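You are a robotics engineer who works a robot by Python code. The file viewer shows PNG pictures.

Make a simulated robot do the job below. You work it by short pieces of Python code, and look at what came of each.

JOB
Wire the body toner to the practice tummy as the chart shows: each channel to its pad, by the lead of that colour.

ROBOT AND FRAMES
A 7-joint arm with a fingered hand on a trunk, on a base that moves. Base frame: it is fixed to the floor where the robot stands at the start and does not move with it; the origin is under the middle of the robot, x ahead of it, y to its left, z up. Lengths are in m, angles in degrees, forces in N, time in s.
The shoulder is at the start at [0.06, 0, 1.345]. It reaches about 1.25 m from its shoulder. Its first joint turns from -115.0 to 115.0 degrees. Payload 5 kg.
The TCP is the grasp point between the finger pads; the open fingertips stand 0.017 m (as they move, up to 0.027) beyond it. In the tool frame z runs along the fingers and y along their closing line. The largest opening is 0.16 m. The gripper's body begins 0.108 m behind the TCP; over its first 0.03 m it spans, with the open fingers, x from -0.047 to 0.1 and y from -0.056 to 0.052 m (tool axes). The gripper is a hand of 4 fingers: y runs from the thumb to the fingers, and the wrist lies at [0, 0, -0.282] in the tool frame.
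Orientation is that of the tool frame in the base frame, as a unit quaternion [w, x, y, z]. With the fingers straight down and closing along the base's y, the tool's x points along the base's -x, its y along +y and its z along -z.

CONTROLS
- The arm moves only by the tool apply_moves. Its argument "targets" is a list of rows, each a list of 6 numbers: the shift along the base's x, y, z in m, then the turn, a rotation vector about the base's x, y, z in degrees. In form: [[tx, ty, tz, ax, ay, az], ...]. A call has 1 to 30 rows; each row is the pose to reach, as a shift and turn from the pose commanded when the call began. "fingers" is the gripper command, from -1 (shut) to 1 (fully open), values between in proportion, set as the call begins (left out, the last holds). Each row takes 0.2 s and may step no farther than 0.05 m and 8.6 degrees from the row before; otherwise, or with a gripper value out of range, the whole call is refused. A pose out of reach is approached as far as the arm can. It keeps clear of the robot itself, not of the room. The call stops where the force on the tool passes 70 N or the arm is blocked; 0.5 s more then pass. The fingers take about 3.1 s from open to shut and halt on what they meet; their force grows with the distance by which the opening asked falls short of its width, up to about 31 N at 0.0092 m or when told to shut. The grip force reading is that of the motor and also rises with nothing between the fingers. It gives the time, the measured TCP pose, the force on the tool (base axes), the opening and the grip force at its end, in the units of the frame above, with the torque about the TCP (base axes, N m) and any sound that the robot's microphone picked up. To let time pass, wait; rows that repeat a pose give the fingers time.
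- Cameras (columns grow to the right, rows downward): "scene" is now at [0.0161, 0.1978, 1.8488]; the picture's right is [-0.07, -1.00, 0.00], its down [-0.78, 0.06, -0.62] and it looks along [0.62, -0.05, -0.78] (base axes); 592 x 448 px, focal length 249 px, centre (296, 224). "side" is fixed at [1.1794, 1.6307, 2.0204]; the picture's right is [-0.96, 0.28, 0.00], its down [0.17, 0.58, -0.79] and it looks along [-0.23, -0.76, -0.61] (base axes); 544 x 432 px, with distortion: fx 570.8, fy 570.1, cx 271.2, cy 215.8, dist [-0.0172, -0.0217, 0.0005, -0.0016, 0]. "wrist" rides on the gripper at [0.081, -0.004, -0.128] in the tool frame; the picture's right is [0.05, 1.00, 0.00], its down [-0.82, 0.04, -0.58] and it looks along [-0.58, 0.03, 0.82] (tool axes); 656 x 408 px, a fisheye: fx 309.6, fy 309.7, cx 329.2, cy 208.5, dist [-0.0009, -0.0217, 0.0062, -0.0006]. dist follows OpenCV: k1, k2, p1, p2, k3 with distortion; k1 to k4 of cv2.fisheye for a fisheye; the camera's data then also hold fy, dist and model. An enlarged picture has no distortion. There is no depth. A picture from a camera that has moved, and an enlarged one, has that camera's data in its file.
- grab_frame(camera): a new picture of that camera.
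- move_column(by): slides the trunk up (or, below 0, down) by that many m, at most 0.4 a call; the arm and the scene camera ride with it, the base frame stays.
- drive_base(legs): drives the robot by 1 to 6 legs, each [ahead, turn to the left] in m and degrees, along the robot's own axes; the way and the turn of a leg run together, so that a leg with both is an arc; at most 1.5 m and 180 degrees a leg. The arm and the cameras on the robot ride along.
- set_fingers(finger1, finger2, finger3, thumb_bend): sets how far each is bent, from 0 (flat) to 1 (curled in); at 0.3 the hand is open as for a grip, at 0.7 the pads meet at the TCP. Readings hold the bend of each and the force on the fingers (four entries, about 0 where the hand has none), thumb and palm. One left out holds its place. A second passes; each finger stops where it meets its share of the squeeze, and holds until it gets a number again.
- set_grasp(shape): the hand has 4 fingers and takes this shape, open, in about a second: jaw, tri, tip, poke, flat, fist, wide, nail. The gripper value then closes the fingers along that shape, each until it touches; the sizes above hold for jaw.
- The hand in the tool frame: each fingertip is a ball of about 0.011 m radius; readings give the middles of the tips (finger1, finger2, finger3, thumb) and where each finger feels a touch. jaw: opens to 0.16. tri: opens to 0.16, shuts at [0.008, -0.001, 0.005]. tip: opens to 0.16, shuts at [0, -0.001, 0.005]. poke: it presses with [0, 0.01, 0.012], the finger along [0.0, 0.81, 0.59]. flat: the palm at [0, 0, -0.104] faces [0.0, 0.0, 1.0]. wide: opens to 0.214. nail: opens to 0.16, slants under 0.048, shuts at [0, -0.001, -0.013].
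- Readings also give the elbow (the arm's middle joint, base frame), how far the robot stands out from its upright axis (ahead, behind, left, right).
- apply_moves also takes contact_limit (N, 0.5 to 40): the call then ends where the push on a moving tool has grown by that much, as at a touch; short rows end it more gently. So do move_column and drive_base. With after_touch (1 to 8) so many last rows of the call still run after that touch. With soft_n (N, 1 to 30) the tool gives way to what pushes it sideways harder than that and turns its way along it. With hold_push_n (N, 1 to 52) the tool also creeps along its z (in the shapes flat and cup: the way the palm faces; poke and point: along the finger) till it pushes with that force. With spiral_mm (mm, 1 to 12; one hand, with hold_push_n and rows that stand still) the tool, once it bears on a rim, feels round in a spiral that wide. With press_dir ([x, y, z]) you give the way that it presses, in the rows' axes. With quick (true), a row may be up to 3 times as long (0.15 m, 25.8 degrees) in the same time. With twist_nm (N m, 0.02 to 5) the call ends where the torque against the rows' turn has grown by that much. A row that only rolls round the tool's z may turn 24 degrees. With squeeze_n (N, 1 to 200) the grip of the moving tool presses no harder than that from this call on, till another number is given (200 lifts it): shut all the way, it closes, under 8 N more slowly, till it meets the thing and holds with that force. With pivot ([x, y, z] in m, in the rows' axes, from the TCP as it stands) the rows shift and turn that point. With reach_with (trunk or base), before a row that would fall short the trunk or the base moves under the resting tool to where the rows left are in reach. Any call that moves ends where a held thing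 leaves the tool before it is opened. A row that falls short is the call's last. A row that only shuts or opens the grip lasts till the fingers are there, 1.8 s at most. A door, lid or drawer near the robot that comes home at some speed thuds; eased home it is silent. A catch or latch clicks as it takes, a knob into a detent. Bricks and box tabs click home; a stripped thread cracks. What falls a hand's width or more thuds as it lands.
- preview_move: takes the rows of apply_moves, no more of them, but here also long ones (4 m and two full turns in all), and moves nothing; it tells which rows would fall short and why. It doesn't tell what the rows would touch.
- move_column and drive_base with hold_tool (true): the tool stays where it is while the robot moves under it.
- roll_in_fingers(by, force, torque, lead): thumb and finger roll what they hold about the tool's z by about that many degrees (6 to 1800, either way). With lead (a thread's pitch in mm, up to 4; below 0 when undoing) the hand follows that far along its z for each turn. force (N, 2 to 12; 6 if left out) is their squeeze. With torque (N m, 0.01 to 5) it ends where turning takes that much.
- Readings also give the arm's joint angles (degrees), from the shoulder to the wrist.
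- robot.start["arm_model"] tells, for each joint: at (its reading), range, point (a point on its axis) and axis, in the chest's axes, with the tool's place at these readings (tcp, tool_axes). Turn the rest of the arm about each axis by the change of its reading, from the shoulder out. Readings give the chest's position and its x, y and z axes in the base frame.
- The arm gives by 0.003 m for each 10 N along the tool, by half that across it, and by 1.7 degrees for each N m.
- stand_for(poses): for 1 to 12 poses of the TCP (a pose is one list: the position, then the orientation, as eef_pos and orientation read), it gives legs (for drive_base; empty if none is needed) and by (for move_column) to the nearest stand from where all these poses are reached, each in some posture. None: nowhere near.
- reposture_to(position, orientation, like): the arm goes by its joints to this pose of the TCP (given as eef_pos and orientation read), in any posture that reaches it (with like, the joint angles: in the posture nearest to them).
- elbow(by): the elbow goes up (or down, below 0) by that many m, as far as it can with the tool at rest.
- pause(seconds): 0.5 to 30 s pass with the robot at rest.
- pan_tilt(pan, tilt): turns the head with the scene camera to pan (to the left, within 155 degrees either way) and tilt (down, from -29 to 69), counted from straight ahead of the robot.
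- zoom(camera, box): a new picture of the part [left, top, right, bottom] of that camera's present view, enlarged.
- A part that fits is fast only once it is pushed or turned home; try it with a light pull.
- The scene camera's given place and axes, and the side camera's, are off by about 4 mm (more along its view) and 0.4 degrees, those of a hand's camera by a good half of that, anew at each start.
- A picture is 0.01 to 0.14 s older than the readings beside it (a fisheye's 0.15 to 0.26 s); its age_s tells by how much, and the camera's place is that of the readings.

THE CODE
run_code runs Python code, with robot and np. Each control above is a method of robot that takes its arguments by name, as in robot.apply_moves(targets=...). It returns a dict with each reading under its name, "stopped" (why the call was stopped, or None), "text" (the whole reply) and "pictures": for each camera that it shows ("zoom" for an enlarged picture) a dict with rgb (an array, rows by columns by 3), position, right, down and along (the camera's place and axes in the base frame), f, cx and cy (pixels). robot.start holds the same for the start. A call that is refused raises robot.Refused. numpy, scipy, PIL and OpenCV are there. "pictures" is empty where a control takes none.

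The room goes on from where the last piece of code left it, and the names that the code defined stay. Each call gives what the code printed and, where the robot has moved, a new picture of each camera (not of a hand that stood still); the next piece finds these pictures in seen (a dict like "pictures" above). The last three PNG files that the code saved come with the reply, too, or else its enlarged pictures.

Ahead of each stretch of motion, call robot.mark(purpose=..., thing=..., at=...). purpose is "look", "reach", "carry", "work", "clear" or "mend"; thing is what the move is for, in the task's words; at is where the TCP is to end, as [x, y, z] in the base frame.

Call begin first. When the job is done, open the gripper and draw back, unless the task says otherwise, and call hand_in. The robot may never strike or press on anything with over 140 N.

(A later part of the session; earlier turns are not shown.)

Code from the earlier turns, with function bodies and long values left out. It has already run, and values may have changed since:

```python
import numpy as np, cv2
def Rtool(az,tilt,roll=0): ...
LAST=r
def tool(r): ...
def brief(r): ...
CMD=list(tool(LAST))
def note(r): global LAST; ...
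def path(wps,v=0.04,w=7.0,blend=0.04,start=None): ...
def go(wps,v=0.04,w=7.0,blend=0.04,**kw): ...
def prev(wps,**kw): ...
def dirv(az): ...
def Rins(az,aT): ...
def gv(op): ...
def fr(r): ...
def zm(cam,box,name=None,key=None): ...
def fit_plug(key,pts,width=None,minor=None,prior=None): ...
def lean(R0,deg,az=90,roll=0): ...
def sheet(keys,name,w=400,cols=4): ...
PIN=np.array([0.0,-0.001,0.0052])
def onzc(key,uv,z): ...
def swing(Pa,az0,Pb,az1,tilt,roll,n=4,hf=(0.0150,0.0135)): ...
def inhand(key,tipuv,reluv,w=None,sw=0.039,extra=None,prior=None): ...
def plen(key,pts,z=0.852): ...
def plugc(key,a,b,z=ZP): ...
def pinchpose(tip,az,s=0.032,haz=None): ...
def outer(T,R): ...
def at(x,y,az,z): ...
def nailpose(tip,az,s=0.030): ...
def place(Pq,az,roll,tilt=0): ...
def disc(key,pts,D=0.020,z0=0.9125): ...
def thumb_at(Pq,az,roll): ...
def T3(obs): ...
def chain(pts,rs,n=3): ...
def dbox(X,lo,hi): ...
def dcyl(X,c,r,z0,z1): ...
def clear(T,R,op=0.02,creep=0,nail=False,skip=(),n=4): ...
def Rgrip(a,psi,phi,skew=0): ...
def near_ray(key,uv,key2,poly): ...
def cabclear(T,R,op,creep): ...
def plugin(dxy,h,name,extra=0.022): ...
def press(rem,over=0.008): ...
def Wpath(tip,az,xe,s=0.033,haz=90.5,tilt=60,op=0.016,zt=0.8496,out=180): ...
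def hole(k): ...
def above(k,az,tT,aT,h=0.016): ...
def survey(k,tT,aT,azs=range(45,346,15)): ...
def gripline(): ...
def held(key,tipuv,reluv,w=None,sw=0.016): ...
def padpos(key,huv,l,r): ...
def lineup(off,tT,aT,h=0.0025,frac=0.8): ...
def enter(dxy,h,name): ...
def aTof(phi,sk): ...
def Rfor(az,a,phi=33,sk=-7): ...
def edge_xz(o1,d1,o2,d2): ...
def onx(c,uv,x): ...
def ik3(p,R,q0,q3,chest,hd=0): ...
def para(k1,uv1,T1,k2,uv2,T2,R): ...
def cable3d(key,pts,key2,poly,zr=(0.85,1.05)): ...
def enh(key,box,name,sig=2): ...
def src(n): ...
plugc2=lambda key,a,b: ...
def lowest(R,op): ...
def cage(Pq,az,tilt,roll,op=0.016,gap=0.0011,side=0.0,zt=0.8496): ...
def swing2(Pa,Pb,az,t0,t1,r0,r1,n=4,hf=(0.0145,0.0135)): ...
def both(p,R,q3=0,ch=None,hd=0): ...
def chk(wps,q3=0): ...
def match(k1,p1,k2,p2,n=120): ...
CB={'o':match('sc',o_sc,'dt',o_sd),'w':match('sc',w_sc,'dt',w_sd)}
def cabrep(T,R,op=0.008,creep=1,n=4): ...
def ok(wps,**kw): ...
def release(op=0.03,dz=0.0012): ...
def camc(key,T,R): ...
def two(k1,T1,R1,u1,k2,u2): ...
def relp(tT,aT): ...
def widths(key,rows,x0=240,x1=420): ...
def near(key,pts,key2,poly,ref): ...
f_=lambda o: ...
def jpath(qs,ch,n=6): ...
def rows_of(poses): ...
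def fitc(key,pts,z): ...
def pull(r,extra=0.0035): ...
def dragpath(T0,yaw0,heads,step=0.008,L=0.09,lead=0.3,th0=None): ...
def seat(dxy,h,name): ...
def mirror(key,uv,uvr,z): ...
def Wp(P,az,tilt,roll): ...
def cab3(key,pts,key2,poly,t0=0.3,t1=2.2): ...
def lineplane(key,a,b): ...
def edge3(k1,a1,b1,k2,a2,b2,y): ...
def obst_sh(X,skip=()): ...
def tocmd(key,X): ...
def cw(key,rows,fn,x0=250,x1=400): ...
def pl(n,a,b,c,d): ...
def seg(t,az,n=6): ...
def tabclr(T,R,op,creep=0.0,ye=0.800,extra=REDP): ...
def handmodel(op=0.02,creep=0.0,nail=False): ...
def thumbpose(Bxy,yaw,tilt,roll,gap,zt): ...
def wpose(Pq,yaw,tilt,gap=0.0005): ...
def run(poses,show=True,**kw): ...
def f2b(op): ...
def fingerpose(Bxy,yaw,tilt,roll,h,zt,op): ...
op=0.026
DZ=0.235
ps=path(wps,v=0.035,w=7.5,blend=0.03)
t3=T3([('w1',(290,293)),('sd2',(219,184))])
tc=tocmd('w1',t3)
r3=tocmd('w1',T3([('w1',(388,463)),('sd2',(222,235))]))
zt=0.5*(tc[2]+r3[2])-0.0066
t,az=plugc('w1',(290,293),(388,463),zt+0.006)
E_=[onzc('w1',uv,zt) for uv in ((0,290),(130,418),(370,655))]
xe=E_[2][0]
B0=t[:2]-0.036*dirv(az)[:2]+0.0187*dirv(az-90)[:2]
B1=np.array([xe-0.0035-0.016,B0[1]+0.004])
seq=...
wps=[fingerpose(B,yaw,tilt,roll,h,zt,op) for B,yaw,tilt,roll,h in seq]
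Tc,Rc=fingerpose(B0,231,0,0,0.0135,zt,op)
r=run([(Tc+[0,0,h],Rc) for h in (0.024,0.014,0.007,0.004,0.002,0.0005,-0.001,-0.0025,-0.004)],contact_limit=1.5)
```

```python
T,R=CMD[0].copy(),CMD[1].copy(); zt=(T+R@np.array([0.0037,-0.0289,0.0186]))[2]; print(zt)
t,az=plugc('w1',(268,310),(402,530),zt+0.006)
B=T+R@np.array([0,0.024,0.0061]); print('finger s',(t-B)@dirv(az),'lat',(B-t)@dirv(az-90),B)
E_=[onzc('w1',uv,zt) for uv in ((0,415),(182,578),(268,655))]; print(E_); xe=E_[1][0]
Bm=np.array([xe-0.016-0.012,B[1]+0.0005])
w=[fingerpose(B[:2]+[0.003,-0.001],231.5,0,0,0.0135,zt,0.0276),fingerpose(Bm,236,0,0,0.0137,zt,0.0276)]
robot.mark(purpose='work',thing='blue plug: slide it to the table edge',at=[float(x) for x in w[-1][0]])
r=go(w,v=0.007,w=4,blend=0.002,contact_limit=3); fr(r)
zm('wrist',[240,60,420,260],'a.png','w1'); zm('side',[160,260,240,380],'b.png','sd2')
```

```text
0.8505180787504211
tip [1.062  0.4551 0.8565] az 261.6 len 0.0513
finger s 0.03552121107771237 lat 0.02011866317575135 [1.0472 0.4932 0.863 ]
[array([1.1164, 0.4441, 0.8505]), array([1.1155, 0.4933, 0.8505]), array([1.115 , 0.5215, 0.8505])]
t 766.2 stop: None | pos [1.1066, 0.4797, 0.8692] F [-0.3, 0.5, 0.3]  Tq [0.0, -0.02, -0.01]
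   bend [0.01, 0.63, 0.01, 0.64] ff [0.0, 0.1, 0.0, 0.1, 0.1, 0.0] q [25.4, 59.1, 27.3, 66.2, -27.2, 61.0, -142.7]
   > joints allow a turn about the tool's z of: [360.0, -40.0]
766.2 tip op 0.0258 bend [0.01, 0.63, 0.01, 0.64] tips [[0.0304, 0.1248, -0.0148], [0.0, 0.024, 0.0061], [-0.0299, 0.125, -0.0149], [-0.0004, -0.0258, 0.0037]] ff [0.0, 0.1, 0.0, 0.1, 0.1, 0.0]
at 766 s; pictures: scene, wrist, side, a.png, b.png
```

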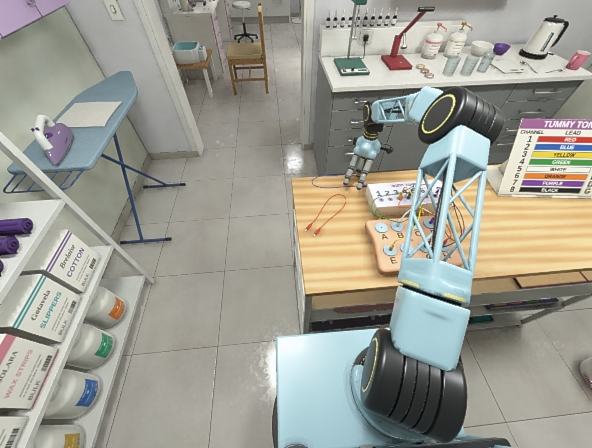

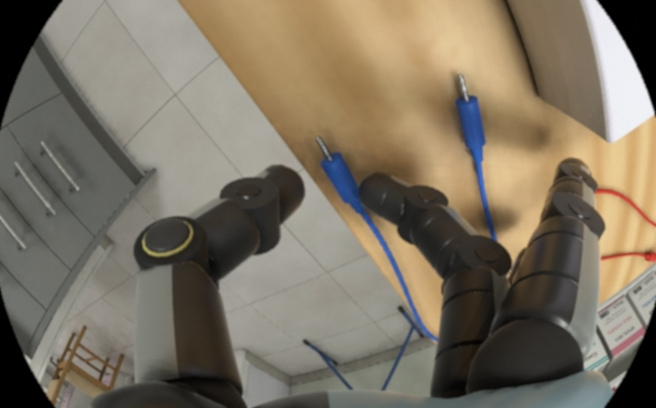

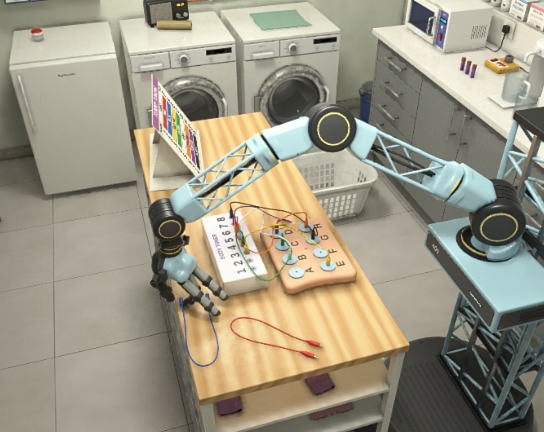

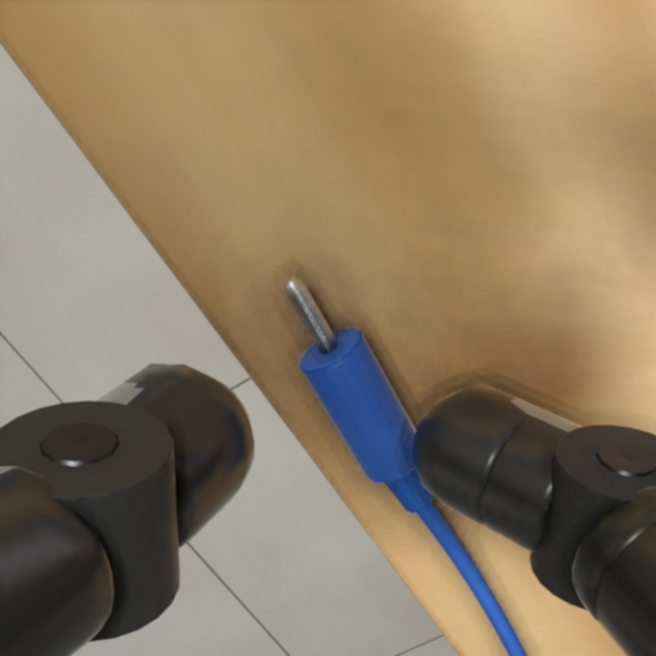

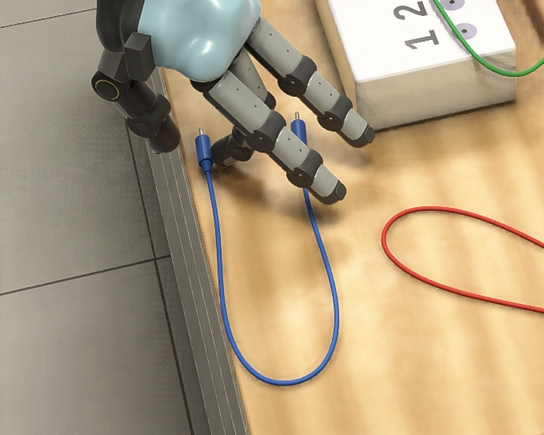

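```python
T,R=CMD[0].copy(),CMD[1].copy()
t,az=plugc('w1',(292,279),(420,507),zt+0.0068)
B=T+R@np.array([0,0.024,0.0061]); print('finger s',(t-B)@dirv(az),'lat',(B-t)@dirv(az-90),B)
E_=[onzc('w1',uv,zt) for uv in ((0,42),(248,377),(458,655))]; print(E_); xe=E_[1][0]; print('s33',t-0.033*dirv(az))
P33=t-0.0325*dirv(az); need=(xe-0.0035)-P33[0]; print(need)
opw=0.018
Bf=P33[:2]+[need,0]+0.0158*dirv(az-90)[:2]+0.000*dirv(az)[:2]
Ba=P33[:2]+0.0168*dirv(az-90)[:2]-0.002*dirv(az)[:2]
def fp2(B,yaw,tilt,roll,h,o): 
    R_=Rtool(yaw,tilt,roll); return np.r_[B[:2],zt+h]-R_@np.array([0,o/2+0.0108,0.006]),R_
seq=[(Ba,243,18,-3,0.0155,0.026),(0.8*Ba+0.2*Bf,254,38,-10,0.0158,0.026),(0.5*Ba+0.5*Bf,259,52,-18,0.015,0.026),(Bf,261,57,-23,0.0142,0.026)]
wps=[fp2(*s) for s in seq]
ps=path(wps,v=0.006,w=5.5,blend=0.002)
for p,R_ in ps: print(np.round(p,3),clear(p-[xe-1.12,0,zt-0.85],R_,op,n=3))
print(robot.preview_move(targets=rows_of(ps))['text'])
```

```text
tip [1.0996 0.4548 0.8573] az 266.1 len 0.0508
finger s 0.03800838607006245 lat 0.01466835449049668 [1.0875 0.4937 0.8641]
[array([1.1184, 0.4045, 0.8505]), array([1.1179, 0.4686, 0.8505]), array([1.1166, 0.5508, 0.8505])]
s33 [1.1018 0.4877 0.8573]
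0.01262017649546232
[1.107 0.48  0.87 ] [(0.3, 'f2', 'table'), (7.6, 'th', 'table'), (14.5, 'f1', 'toner')]
[1.107 0.481 0.87 ] [(0.7, 'f2', 'table'), (7.6, 'th', 'table'), (14.1, 'f1', 'toner')]
[1.107 0.481 0.87 ] [(1.2, 'f2', 'table'), (7.5, 'th', 'table'), (12.7, 'f1', 'toner')]
[1.107 0.481 0.87 ] [(1.9, 'f2', 'table'), (7.4, 'th', 'table'), (10.7, 'f1', 'toner')]
[1.108 0.482 0.87 ] [(2.4, 'f2', 'table'), (7.3, 'th', 'table'), (8.5, 'f1', 'toner')]
[1.109 0.483 0.869] [(2.5, 'f2', 'table'), (6.5, 'f1', 'toner'), (7.4, 'th', 'table')]
[1.11  0.484 0.869] [(2.7, 'f2', 'table'), (5.1, 'f1', 'toner'), (7.5, 'th', 'table')]
[1.111 0.485 0.868] [(3.1, 'f2', 'table'), (4.6, 'f1', 'toner'), (7.6, 'th', 'table')]
[1.112 0.486 0.867] [(3.6, 'f2', 'table'), (5.4, 'f1', 'toner'), (7.9, 'th', 'table')]
[1.113 0.487 0.866] [(3.8, 'f2', 'table'), (8.0, 'th', 'table'), (8.3, 'f1', 'toner')]
[1.114 0.488 0.864] [(3.9, 'f2', 'table'), (8.3, 'th', 'table'), (12.6, 'f1', 'toner')]
[1.115 0.489 0.863] [(4.1, 'f2', 'table'), (8.9, 'th', 'table'), (17.6, 'f1', 'toner')]
[1.117 0.489 0.861] [(3.8, 'f2', 'table'), (10.5, 'th', 'table'), (24.1, 'f1', 'toner')]
[1.121 0.49  0.859] [(3.4, 'f2', 'table'), (13.5, 'th', 'table'), (27.7, 'f3', 'table')]
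[1.122 0.49  0.858] [(3.2, 'f2', 'table'), (14.9, 'th', 'table'), (29.1, 'f3', 'table')]
every row is in reach
fingertips at the last pose, as now bent (base frame): [[1.022, 0.501, 0.938], [1.099, 0.487, 0.865], [1.007, 0.536, 0.891], [1.145, 0.482, 0.846]]
at 766 s; pictures: scene, wrist, side
```

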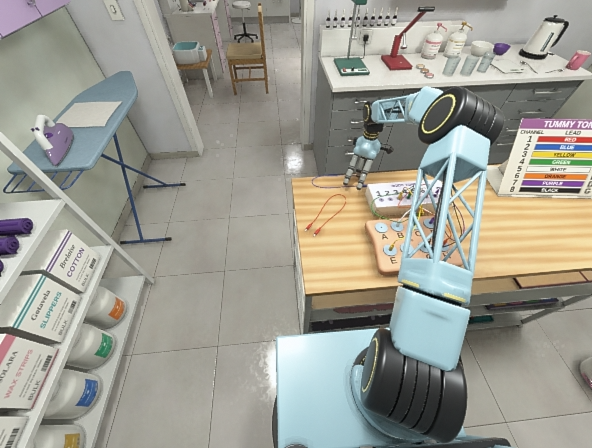

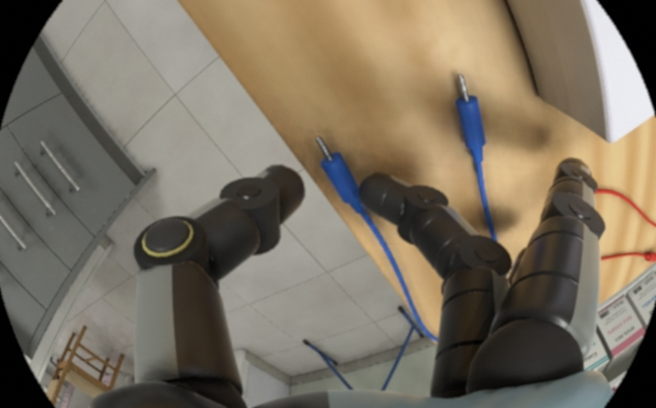

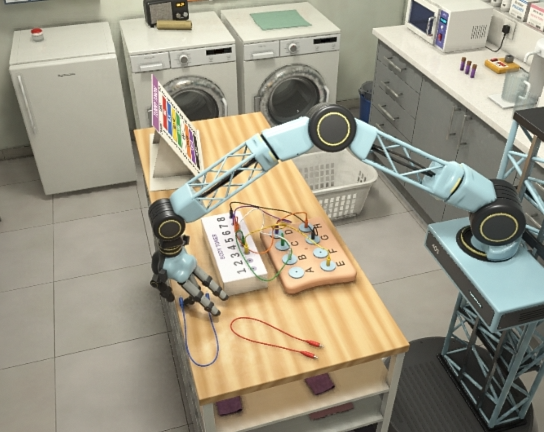

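```python
Bf1=P33[:2]+[0.006,0]+0.0158*dirv(az-90)[:2]-0.0005*dirv(az)[:2]
seq=[(Ba,238,18,-2,0.0152,0.026),(Ba+[0.0003,-0.001],248,38,-10,0.0155,0.026),(0.6*Ba+0.4*Bf1,256,51,-18,0.0148,0.026),(Bf1,260,57,-23,0.0142,0.026)]
wps=[fp2(*s) for s in seq]
ps=path(wps,v=0.006,w=5.5,blend=0.002)
print([clear(p-[xe-1.12,0,zt-0.85],R_,op,n=3) for p,R_ in ps[5::2]])
if robot.preview_move(targets=rows_of(ps))['text'].startswith('every'):
    robot.mark(purpose='reach',thing='blue plug',at=[float(x) for x in wps[-1][0]])
    r=run(ps,contact_limit=4); fr(r); print(r['elbow'])
    zm('wrist',[260,90,400,250],'a.png','w1'); zm('scene',[330,160,390,205],'c.png','sc4'); zm('side',[140,260,240,380],'b.png','sd2')
```

```text
[[(2.3, 'f2', 'table'), (5.6, 'th', 'table'), (14.6, 'f1', 'toner')], [(3.0, 'f2', 'table'), (4.7, 'th', 'table'), (12.0, 'f1', 'toner')], [(3.5, 'f2', 'table'), (4.2, 'th', 'table'), (12.9, 'f1', 'toner')], [(3.8, 'f2', 'table'), (4.8, 'th', 'table'), (18.6, 'f1', 'toner')], [(3.3, 'f2', 'table'), (7.5, 'th', 'table'), (27.8, 'f1', 'toner')]]
t 769.8 stop: None | pos [1.1159, 0.4889, 0.8579] F [-0.4, -0.8, -0.1]  Tq [0.01, -0.01, -0.01]
   bend [0.01, 0.63, 0.01, 0.64] ff [0.1, 0.1, 0.0, 0.2, 0.0, 0.1] q [-2.5, 82.6, 5.2, 30.8, -56.1, 100.7, -171.5]
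   > joints allow a turn about the tool's z of: [350.0, 0.0]
769.8 tip op 0.0257 bend [0.01, 0.63, 0.01, 0.64] tips [[0.0304, 0.1248, -0.0148], [0.0, 0.024, 0.0061], [-0.0299, 0.125, -0.0149], [-0.0004, -0.0258, 0.0037]] ff [0.1, 0.1, 0.0, 0.2, 0.0, 0.1]
[0.7742, 0.6807, 1.1424]
at 770 s; pictures: scene, wrist, side, a.png, c.png, b.png
```

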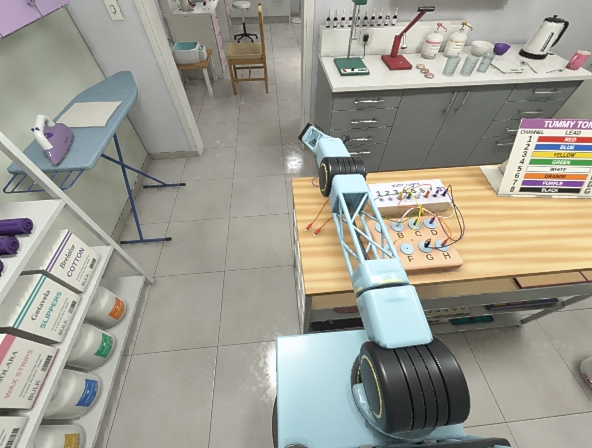

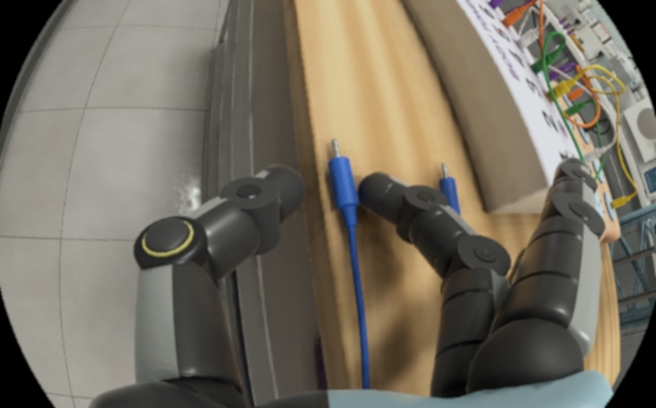

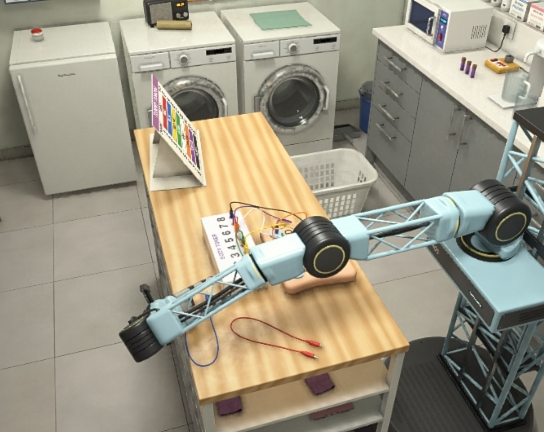

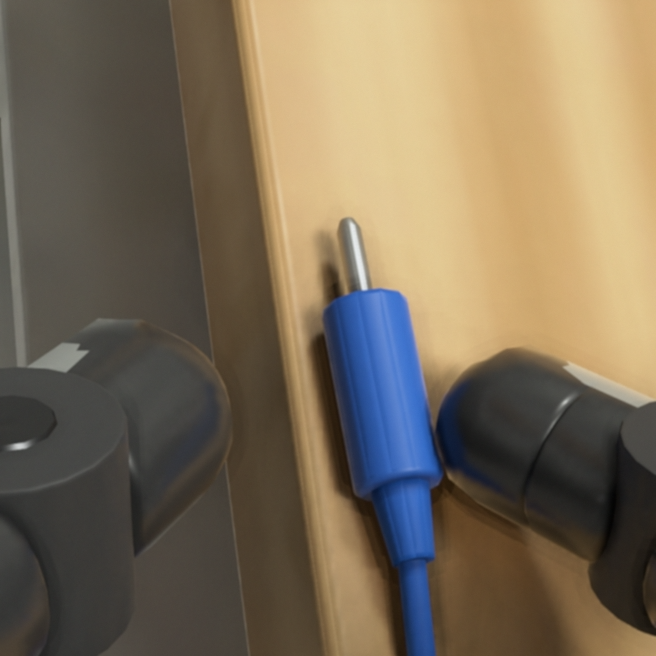

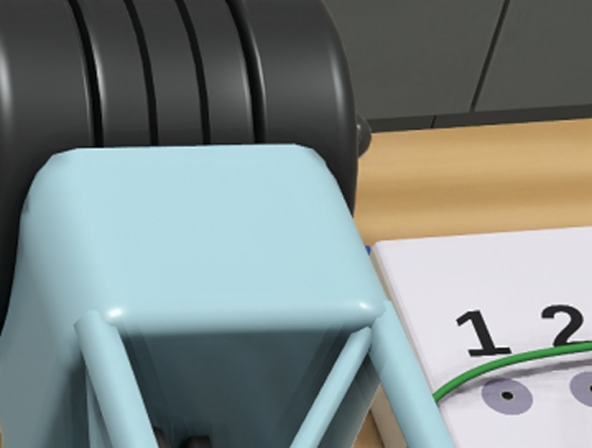

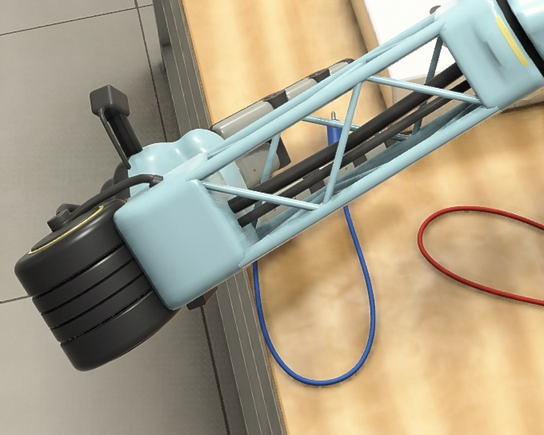

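```python
T,R=CMD[0].copy(),CMD[1].copy()
for z in (zt+0.004,zt+0.006,zt+0.008,zt+0.010): plugc('w1',(348,218),(417,560),z)
cw('w1',[320,350,380,410,440,460],lambda L:L[:,2]/(L.sum(1)+1),300,450)
tT_,aT_=fit_plug('w1',{0:(348,218),0.050:(417,560)},width=(0.019,84),minor=-0.53); relp(tT_,aT_); print(T+R@tT_,R@aT_)
for z in (zt,zt+0.002): print([onzc('w1',uv,z) for uv in ((240,0),(280,330),(328,655))])
print('finger ball',T+R@np.array([0,0.024,0.0061]))
```

```text
tip [1.1062 0.4537 0.8545] az 272.9 len 0.0507
tip [1.1075 0.4551 0.8565] az 272.9 len 0.0499
tip [1.1087 0.4564 0.8585] az 272.9 len 0.0491
tip [1.1099 0.4577 0.8605] az 272.9 len 0.0483
320 323.4 410.2 86.9
350 326.2 416.6 90.4
380 331.7 423.5 91.8
410 337.3 428.9 91.6
440 342.9 433.7 90.8
460 346.4 439.5 93.1
tip [0.0165 0.0014 0.0323] phi 36.7 skew -11.6 res [ 0.2  1.2 -0.3 -1.2  3.3  3.4]
phi 36.7 skew -11.6 s 30.5 y 8.5 n -2.9
[1.1069 0.4547 0.8555] [ 0.0372 -0.9991 -0.0198]
[array([1.1168, 0.4154, 0.8505]), array([1.1173, 0.4704, 0.8505]), array([1.1165, 0.5155, 0.8505])]
[array([1.1178, 0.4173, 0.8525]), array([1.1183, 0.4714, 0.8525]), array([1.1175, 0.5159, 0.8525])]
finger ball [1.0918 0.4887 0.8647]
at 770 s; pictures: none, as the robot has not moved
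```

```python
Pf=np.array([1.1140,0.455+0.0345,zt+0.0062]); Tf=Pf-R@PIN; print(Tf-T,clear(Tf-[1.117-1.12,0,zt-0.85],R,0.016,n=3),clear(Tf-[1.117-1.12,0,zt-0.85],R,0.011,n=3))
Ta=np.array([T[0]-0.001,Tf[1],T[2]+0.0003])
if robot.preview_move(targets=rows_of([(Ta,R),(Tf,R)]))['text'].startswith('every'):
    r=run([(0.5*(T+Ta)-[0.0005,0,0],R),(Ta,R)],show=False)
    r=run([(Tf,R)]*3,fingers=gv(0.016),contact_limit=4); fr(r)
    zm('wrist',[260,90,400,250],'a.png','w1')
```

```text
[-0.0008  0.004   0.0013] [(2.5, 'f2', 'table'), (3.8, 'th', 'table'), (30.4, 'f3', 'table')] [(1.5, 'f2', 'table'), (1.5, 'th', 'table'), (30.4, 'f3', 'table')]
t 772.2 stop: None | pos [1.117, 0.4923, 0.8593] F [0.1, 0.2, 0.3] [0.05, -0.04, 0.02] Tq [-0.04, -0.02, -0.01]
   bend [0.03, 0.65, 0.02, 0.66] ff [0.0, 0.0, 0.1, 0.1, 0.0, 0.0] q [-2.8, 82.5, 5.2, 30.8, -55.9, 100.9, -171.3]
   > joints allow a turn about the tool's z of: [350.0, 0.0]
772.2 tip op 0.0159 bend [0.03, 0.65, 0.02, 0.66] tips [[0.0297, 0.1223, -0.013], [0.0002, 0.0196, 0.0072], [-0.0306, 0.1234, -0.0154], [-0.0003, -0.0207, 0.0044]] ff [0.0, 0.0, 0.1, 0.1, 0.0, 0.0]
at 772 s; pictures: scene, wrist, side, a.png
```

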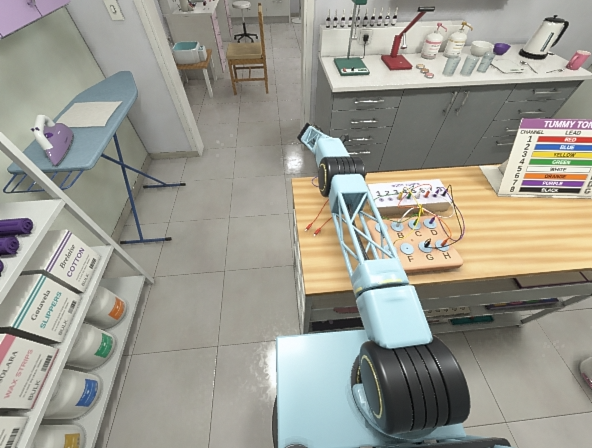

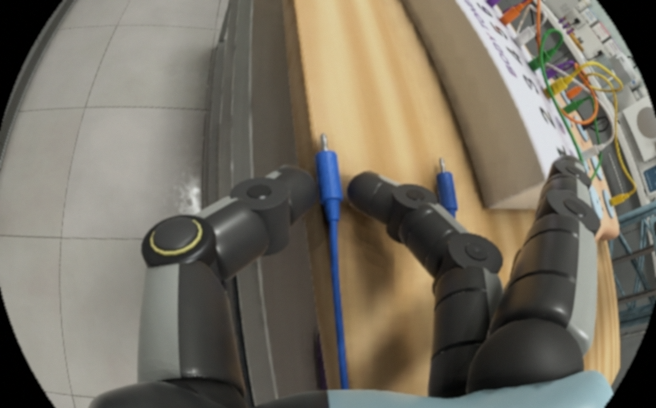

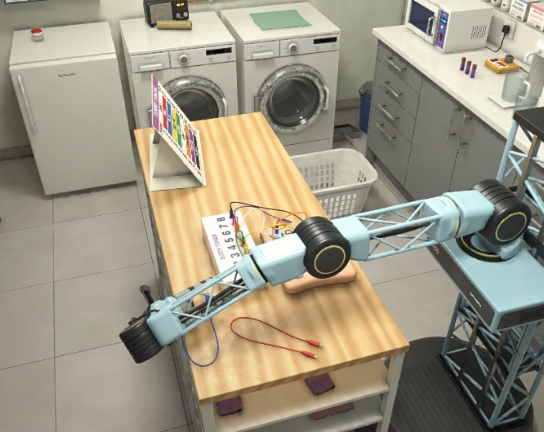

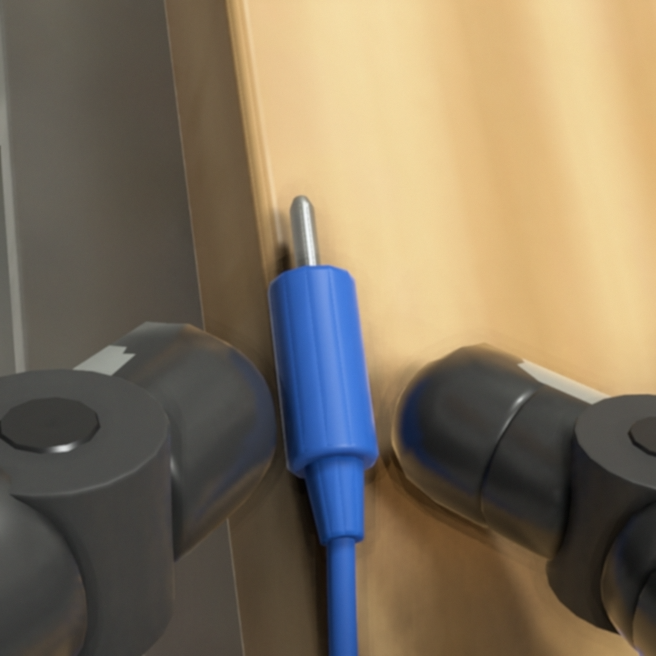

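```python
T,R=CMD[0].copy(),CMD[1].copy()
tT_,aT_=fit_plug('w1',{0:(301,195),0.050:(342,541)},width=(0.037,90.5),minor=-0.5); relp(tT_,aT_)
T2=T+[0,-0.0008,0]
r=run([(T2,R)]*2,show=False)
r=run([(T2,R)]*2,fingers=-1,squeeze_n=20); fr(r)
zm('wrist',[260,90,400,250],'a.png','w1')
```

```text
tip [ 0.0199 -0.0055  0.0319] phi 37.0 skew -8.1 res [ 0.   0.4 -0.  -0.4  1.   1.5]
phi 37.0 skew -8.1 s 33.6 y 0.3 n -0.2
t 774.2 stop: None | pos [1.1154, 0.492, 0.8602] F [-0.5, 0.3, 2.0] [-0.25, 0.04, 0.54] Tq [0.01, 0.03, 0.02]
   bend [0.17, 0.69, 0.16, 0.68] ff [0.0, 18.8, 0.0, 0.0, 17.5, 0.0] q [-2.7, 82.6, 5.2, 30.8, -56.0, 100.9, -171.4]
   > touch: [-, [-0.0011, 0.0062, 0.0063], -, [-0.0001, -0.006, 0.0049]]
   > joints allow a turn about the tool's z of: [350.0, 0.0]
774.2 tip op 0.0093 bend [0.17, 0.69, 0.16, 0.68] tips [[0.031, 0.1043, 0.0015], [0.0004, 0.0133, 0.0057], [-0.0299, 0.1089, -0.0008], [0.0001, -0.0144, 0.0031]] ff [0.0, 18.8, 0.0, 0.0, 17.5, 0.0]
at 774 s; pictures: scene, wrist, side, a.png
```

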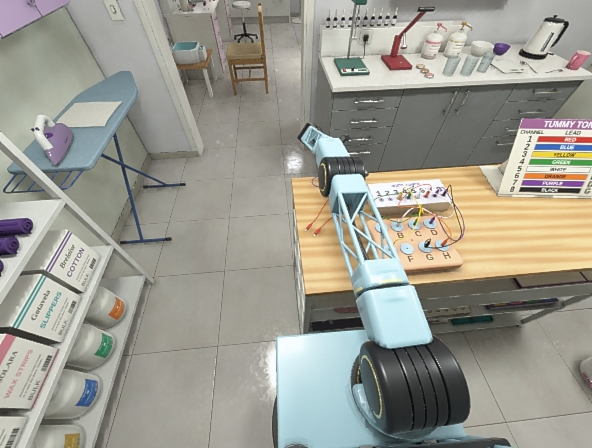

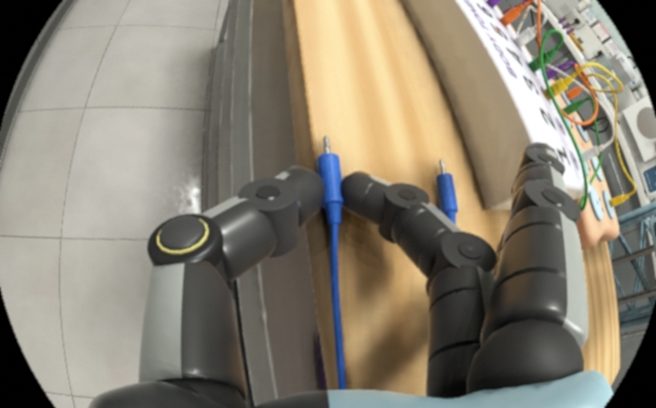

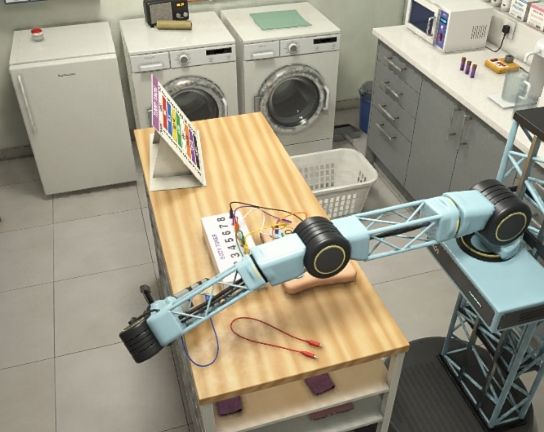

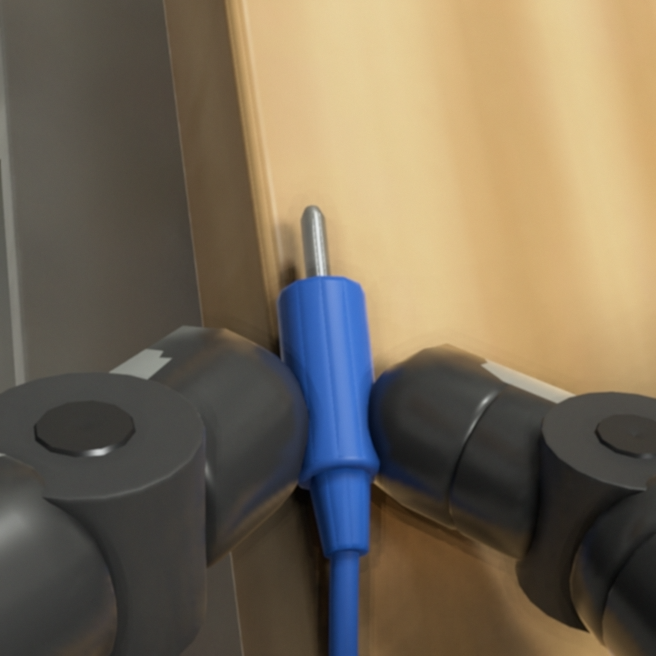

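```python
T,R=CMD[0].copy(),CMD[1].copy()
wps=[(T+[-0.002,0,0.045],R),(np.array([1.06,0.51,0.98]),Rtool(248,42,-8))]
print([clear(p,R_,0.01,creep=1,n=1) for p,R_ in path(wps,v=0.02)])
if ok(wps):
    robot.mark(purpose='carry',thing='blue plug to pad A',at=[0.767,0.495,0.95])
    r=go(wps,v=0.02,squeeze_n=22); fr(r)
    if not r['stopped']:
        T0_,R0_=tool(LAST)
        r=note(robot.move_column(by=DZ)); brief(r); fr(r); print(r['chest position'])
        T1_,R1_=tool(r); CMD[:]=[CMD[0]+T1_-T0_,CMD[1]]
    zm('wrist',[260,90,400,250],'a.png','w1'); zm('side',[230,205,350,305],'b.png','sd1'); zm('scene',[350,215,440,305],'c.png','sc3')
```

```text
[[(0.9, 'th', 'table')], [(10.2, 'th', 'table')], [(26.5, 'th', 'table')], [(33.0, 'f3', 'toner')], [(38.6, 'f3', 'toner')], [(48.2, 'f3', 'toner')], [(60.3, 'f3', 'toner')], [(71.1, 'f3', 'toner')], [(76.6, 'f3', 'toner')]]
every row is in reach
t 776.5 stop: None | pos [1.0612, 0.5088, 0.9805] F [0.3, 0.4, 0.1]  Tq [0.04, 0.04, 0.01]
   bend [0.15, 0.69, 0.24, 0.68] ff [0.1, 18.4, 0.0, 0.0, 18.5, 0.0] q [3.7, 59.0, 11.7, 57.0, -44.0, 93.6, -148.2]
   > touch: [-, [-0.0013, 0.0058, 0.0051], -, [0.0003, -0.0063, 0.0035]]
   > joints allow a turn about the tool's z of: [360.0, -30.0]
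776.5 tip op 0.0092 bend [0.15, 0.69, 0.24, 0.68] tips [[0.0294, 0.1084, -0.0011], [0.0004, 0.0133, 0.0057], [-0.0298, 0.0979, 0.0041], [0.0001, -0.0144, 0.0031]] ff [0.1, 18.4, 0.0, 0.0, 18.5, 0.0]
t 779.9 stop: None | pos [1.0604, 0.5096, 1.2136] F [0.0, -0.2, -0.2]  Tq [0.01, 0.0, 0.0]
   bend [0.15, 0.69, 0.24, 0.68] ff [0.0, 19.2, 0.0, 0.1, 19.5, 0.0] q [3.8, 59.1, 11.9, 56.8, -44.1, 93.9, -148.3]
   > touch: [-, [-0.0005, 0.0059, 0.0052], -, [-0.0001, -0.0054, 0.0037]]
779.9 tip op 0.0086 bend [0.15, 0.69, 0.24, 0.68] tips [[0.0294, 0.1084, -0.0011], [0.0004, 0.0133, 0.0057], [-0.0298, 0.0979, 0.0041], [0.0001, -0.0144, 0.0031]] ff [0.0, 19.2, 0.0, 0.1, 19.5, 0.0]
[0.2156, 0.6577, 1.3574]
at 780 s; pictures: scene, wrist, side, a.png, b.png, c.png
```

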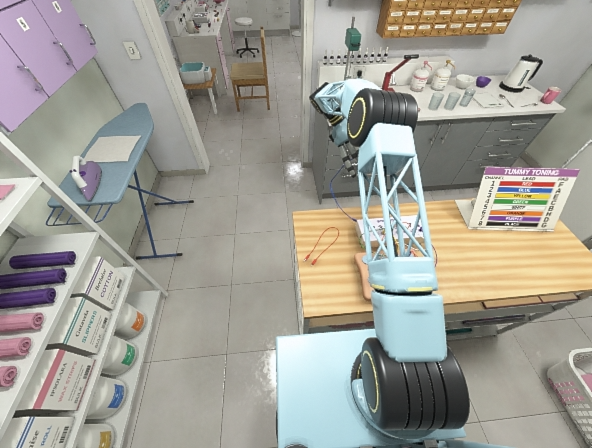

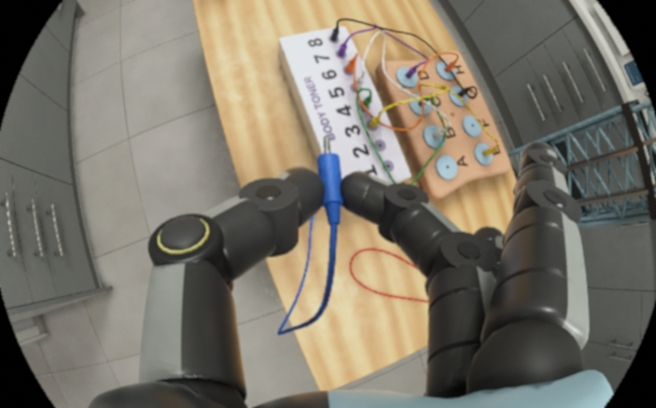

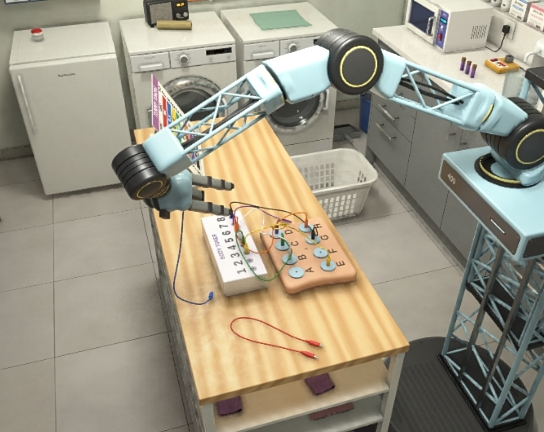

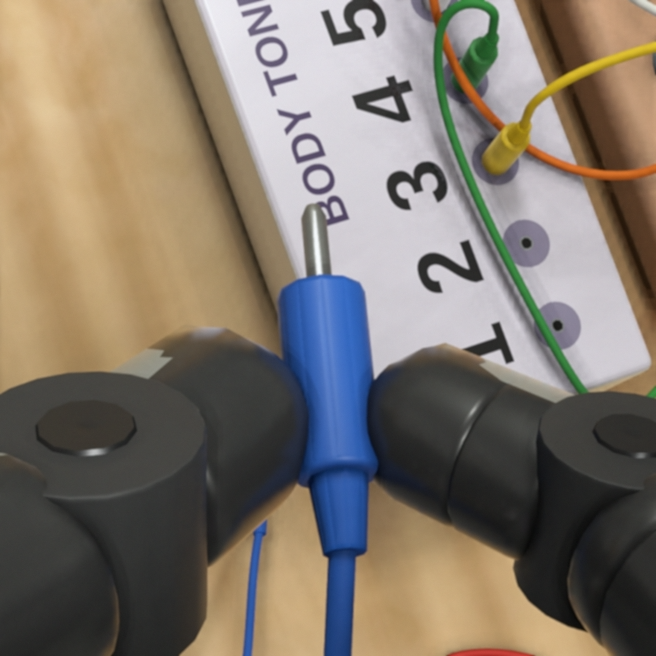

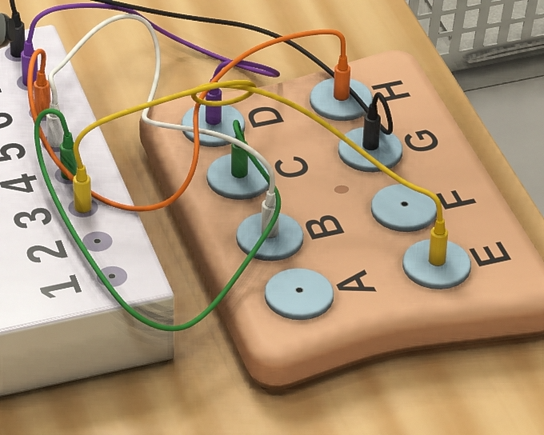

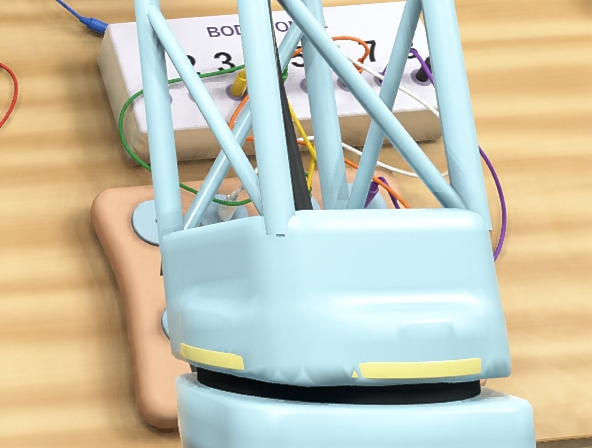

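```python
zm('wrist',[365,60,515,210],'a.png','w2')
```

```text
at 780 s; pictures: a.png
```

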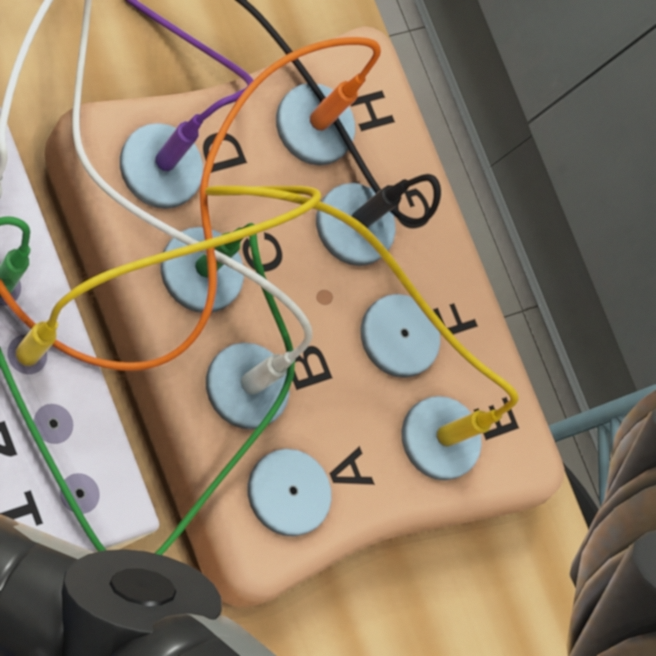

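```python
Y=match('w2',[(497,412),(514,400),(500,380),(470,358),(435,318),(405,278),(375,240),(340,213),(300,198)],'sd1',[(440,222),(440,200),(425,188),(400,175),(365,150),(330,125),(295,102),(260,89),(225,90)])
print(np.round(Y[::12],3))
Gn=match('w2',[(250,228),(262,275),(282,325),(290,375),(272,415),(235,460),(195,510),(160,553)],'sd1',[(240,122),(252,150),(270,178),(278,205),(268,240),(243,280),(215,312),(185,328)])
print(np.round(Gn[::12],3))
CB['y']=Y; CB['g2']=Gn
tT,aT=held('w1',(313,204),(346,553),w=86,sw=0.017)
for az_ in (135,145,155,165,175,185):
    p,R_=above('A',az_,tT,aT,-0.014); print(az_,[c for c in clear(p,R_,0.008,creep=1,n=7) if not(c[1] in ('th','f2') and c[2] in('pads','tummy'))][:2],cabrep(p,R_,n=3),[q for q in both(p,R_,35) if q[5]>0])
```

```text
len 0.2983310352305975
[[0.667 0.493 0.931]
 [0.664 0.486 0.939]
 [0.657 0.469 0.924]
 [0.65  0.453 0.908]
 [0.642 0.434 0.892]
 [0.648 0.422 0.894]
 [0.668 0.426 0.915]
 [0.686 0.426 0.931]
 [0.697 0.414 0.939]
 [0.711 0.405 0.95 ]
 [0.724 0.397 0.959]
 [0.743 0.401 0.979]
 [0.756 0.392 0.983]
 [0.764 0.382 0.98 ]
 [0.779 0.382 0.986]]
len 0.18610046049004378
[[0.769 0.372 0.941]
 [0.767 0.386 0.934]
 [0.763 0.403 0.929]
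 [0.761 0.421 0.927]
 [0.764 0.439 0.924]
 [0.771 0.453 0.916]
 [0.783 0.463 0.906]
 [0.795 0.472 0.898]
 [0.808 0.481 0.891]
 [0.824 0.491 0.888]
 [0.841 0.501 0.89 ]]
tip [ 0.0192 -0.0037  0.0308] phi 37.7 skew -6.8 s 33.1 res [0.5 1.5] G [-0.0006  0.0002  0.0045]
135 [(12.5, 'th', 'plugE'), (31.7, 'th', 'plugB')] [(16, 'th', 'y'), (17, 'th', 'g2'), (20, 'th', 'g')] [[50, 68, 35, 140, -156, 68, 67]]
145 [(22.4, 'th', 'plugE'), (27.8, 'th', 'plugB')] [(14, 'th', 'g2'), (19, 'th', 'g'), (25, 'th', 'y')] [[55, 68, 35, 141, -164, 63, 59]]
155 [(22.3, 'th', 'plugB'), (32.4, 'th', 'plugE')] [(12, 'th', 'g2'), (17, 'th', 'g'), (21, 'th', 'y')] [[60, 68, 35, 141, -172, 56, 51]]
165 [(15.4, 'th', 'plugB'), (30.7, 'cam', 'plugE')] [(11, 'th', 'g2'), (14, 'th', 'g'), (15, 'th', 'y')] [[65, 68, 35, 140, -178, 47, 44]]
175 [(7.2, 'th', 'plugB'), (29.4, 'cam', 'plugE')] [(7, 'th', 'g2'), (9, 'th', 'g'), (12, 'th', 'w')] [[68, 67, 35, 138, 176, 38, 38]]
185 [(-0.8, 'th', 'plugB'), (32.1, 'f1', 'plugE')] [(2, 'th', 'w'), (3, 'th', 'g2'), (5, 'th', 'g')] [[70, 66, 35, 135, 169, 28, 35]]
at 780 s; pictures: none, as the robot has not moved
```

```python
T,R=CMD[0].copy(),CMD[1].copy(); ch=LAST['chest position']
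azA=162
wps=[(np.array([1.04,0.53,1.33]),Rtool(238,15,0)),(np.array([1.01,0.60,1.40]),Rtool(215,3,0)),(np.array([0.92,0.78,1.40]),Rtool(185,0,0)),(np.array([0.84,0.865,1.34]),Rtool(170,0,0))]
for p,R_ in wps: print(np.round(p,2),[q for q in both(p,R_,10) if q[5]>0])
PB=(np.array([0.785,0.865,1.14]),Rins(azA,aT))
for q3 in (-20,0,20): print(q3,both(*PB,q3),both(*above('A',azA,tT,aT,-0.014),q3),'d %.2f'%np.linalg.norm(PB[0]-0.282*PB[1][:,2]-np.array(ch)-[0.06,0,0]))
qa=[q for q in both(*wps[-1],10) if q[5]>0][0]; qb=[q for q in both(*PB,0) if q[5]<0][0]
for p,R_ in jpath([qa,qb],ch,8): print(np.round(p,3),np.round(R_[:,2],2),'yaw %.0f'%(np.degrees(np.arctan2(R_[1,0],R_[0,0]))%360))
prev(wps)
```

```text
[1.04 0.53 1.33] [[10, 41, 10, 69, -20, 80, -145]]
[1.01 0.6  1.4 ] [[10, 31, 10, 75, -7, 77, -125]]
[0.92 0.78 1.4 ] [[-3, 20, 10, 92, -4, 68, -81]]
[0.84 0.86 1.34] [[-12, 17, 10, 104, -3, 59, -57]]
-20 [[-51, 25, -20, 141, 44, -22, -85], [-51, 25, -20, 141, -136, 22, 95]] [[4, 60, -20, 140, -23, -61, -64], [4, 60, -20, 140, 157, 61, 116]] d 0.40
0 [[-33, 24, 0, 141, 54, -28, -98], [-33, 24, 0, 141, -126, 28, 82]] [[25, 57, 0, 140, -16, -54, -87], [25, 57, 0, 140, 164, 54, 93]] d 0.40
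20 [[-15, 25, 20, 141, 59, -35, -107], [-15, 25, 20, 141, -121, 35, 73]] [[47, 60, 20, 140, -6, -50, -111], [47, 60, 20, 140, 174, 51, 69]] d 0.40
[0.837 0.915 1.303] [ 0.05  0.13 -0.99] yaw 172
[0.832 0.95  1.269] [ 0.11  0.23 -0.97] yaw 172
[0.828 0.973 1.239] [ 0.19  0.29 -0.94] yaw 171
[0.825 0.981 1.212] [ 0.28  0.3  -0.91] yaw 169
[0.821 0.974 1.188] [ 0.38  0.28 -0.88] yaw 165
[0.815 0.951 1.167] [ 0.47  0.21 -0.86] yaw 163
[0.805 0.913 1.151] [ 0.55  0.1  -0.83] yaw 161
[0.789 0.864 1.142] [ 0.62 -0.05 -0.78] yaw 161
every row is in reach
fingertips at the last pose, as now bent (base frame): [[0.831, 0.975, 1.344], [0.844, 0.876, 1.336], [0.888, 0.954, 1.338], [0.839, 0.848, 1.339]]
at 780 s; pictures: scene, wrist, side
```

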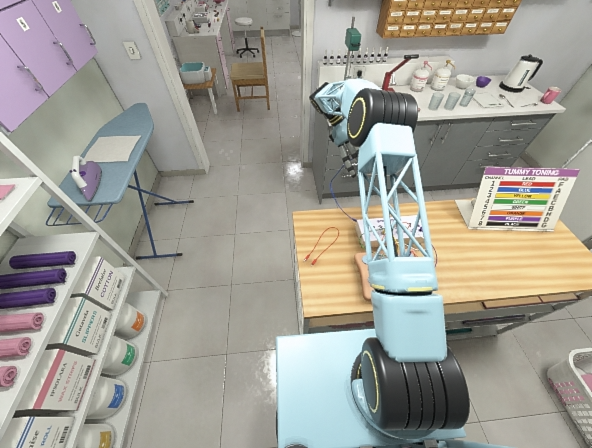

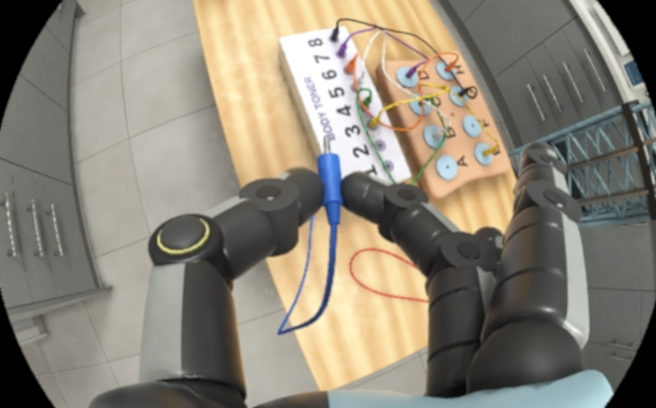

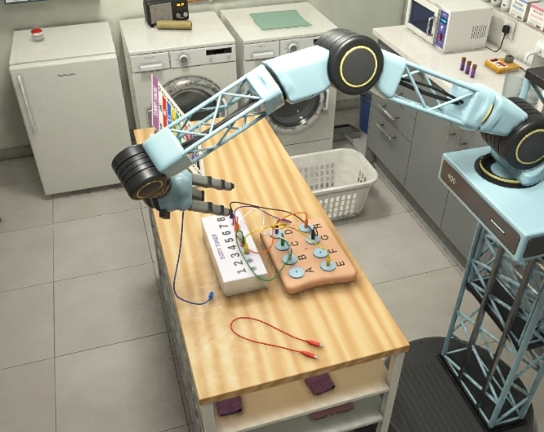

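```python
PB=(np.array([0.815,0.86,1.13]),Rins(172,aT))
S_=(np.array([0.89,0.79,1.40]),Rtool(182,0,0))
qa=[q for q in both(*S_,10) if q[5]>0][0]
for q3 in (-15,0,10):
    qb=[q for q in both(*PB,q3) if q[5]<0][0]; print(qa,qb)
    print([np.round(p,2).tolist() for p,R_ in jpath([qa,qb],ch,8)])
w2=[PB,(np.array([0.81,0.70,1.07]),Rins(166,aTof(33,-7))),(np.array([0.78,0.56,1.02]),Rins(azA,aT)),above('A',azA,tT,aT,0.03)]
for p,R_ in path(w2[1:],start=PB): print(np.round(p,2),'d %.2f'%np.linalg.norm(p-0.282*R_[:,2]-np.array(ch)-[0.06,0,0]),[q for q in both(p,R_,0) if q[5]<0],'hang %.2f'%(0.456-0.045-np.linalg.norm(p+[0,0,0.035]-np.array([0.81,0.80,0.85]))))
```

```text
[-4, 17, 10, 96, -3, 67, -77] [-40, 27, -15, 140, 19, -23, -76]
[[0.89, 0.82, 1.35], [0.89, 0.85, 1.3], [0.89, 0.87, 1.25], [0.88, 0.89, 1.21], [0.87, 0.89, 1.18], [0.85, 0.89, 1.15], [0.83, 0.88, 1.14], [0.82, 0.86, 1.13]]
[-4, 17, 10, 96, -3, 67, -77] [-27, 26, 0, 140, 31, -25, -90]
[[0.89, 0.83, 1.35], [0.89, 0.87, 1.3], [0.89, 0.89, 1.26], [0.88, 0.91, 1.22], [0.87, 0.91, 1.19], [0.85, 0.91, 1.16], [0.83, 0.89, 1.14], [0.81, 0.86, 1.13]]
[-4, 17, 10, 96, -3, 67, -77] [-18, 26, 10, 140, 37, -28, -98]
[[0.89, 0.84, 1.35], [0.89, 0.87, 1.31], [0.89, 0.9, 1.27], [0.88, 0.92, 1.23], [0.87, 0.92, 1.2], [0.86, 0.92, 1.17], [0.84, 0.9, 1.15], [0.82, 0.86, 1.13]]
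[0.81 0.85 1.12] d 0.40 [[-25, 26, 0, 141, 28, -26, -89]] hang 0.10
[0.81 0.82 1.11] d 0.40 [[-21, 27, 0, 142, 23, -26, -86]] hang 0.11
[0.81 0.78 1.1 ] d 0.39 [[-17, 28, 0, 143, 17, -27, -82]] hang 0.13
[0.81 0.74 1.09] d 0.38 [[-12, 30, 0, 143, 11, -28, -80]] hang 0.13
[0.81 0.71 1.07] d 0.38 [[-7, 31, 0, 144, 6, -30, -78]] hang 0.14
[0.8  0.67 1.06] d 0.37 [[-2, 34, 0, 145, 2, -33, -78]] hang 0.13
[0.8  0.63 1.05] d 0.36 [[3, 36, 0, 146, -2, -38, -78]] hang 0.13
[0.79 0.6  1.03] d 0.36 [[9, 39, 0, 147, -5, -42, -79]] hang 0.11
[0.78 0.56 1.02] d 0.36 [[14, 42, 0, 146, -9, -46, -81]] hang 0.10
[0.77 0.53 0.99] d 0.37 [[20, 46, 0, 145, -13, -49, -83]] hang 0.09
[0.77 0.51 0.97] d 0.38 [[24, 49, 0, 144, -16, -50, -84]] hang 0.08
[0.76 0.5  0.96] d 0.39 [[25, 50, 0, 143, -17, -51, -85]] hang 0.07
at 780 s; pictures: none, as the robot has not moved
```

```python
wps=[(np.array([1.04,0.53,1.34]),Rtool(236,15,0)),(np.array([1.00,0.61,1.41]),Rtool(212,3,0)),(np.array([0.89,0.81,1.40]),Rtool(182,0,0))]
if ok(wps):
    r=go(wps,v=0.022,squeeze_n=22); fr(r)
    zm('wrist',[260,90,400,250],'a.png','w1')
```

```text
every row is in reach
t 785.4 stop: None | pos [0.8931, 0.807, 1.4019] F [-0.4, -0.3, 0.1]  Tq [0.02, 0.03, -0.01]
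   bend [0.15, 0.69, 0.24, 0.68] ff [0.1, 19.2, 0.0, 0.0, 19.3, 0.1] q [1.6, 18.4, 20.0, 94.8, -6.5, 67.9, -72.7]
   > touch: [-, [-0.0003, 0.0065, 0.0052], -, [0.0, -0.0054, 0.0042]]
   > joints allow a turn about the tool's z of: [260.0, -150.0]
785.4 tip op 0.0085 bend [0.15, 0.69, 0.24, 0.68] tips [[0.0294, 0.1084, -0.0011], [0.0004, 0.0133, 0.0057], [-0.0298, 0.0979, 0.0041], [0.0001, -0.0144, 0.0031]] ff [0.1, 19.2, 0.0, 0.0, 19.3, 0.1]
at 786 s; pictures: scene, wrist, side, a.png
```

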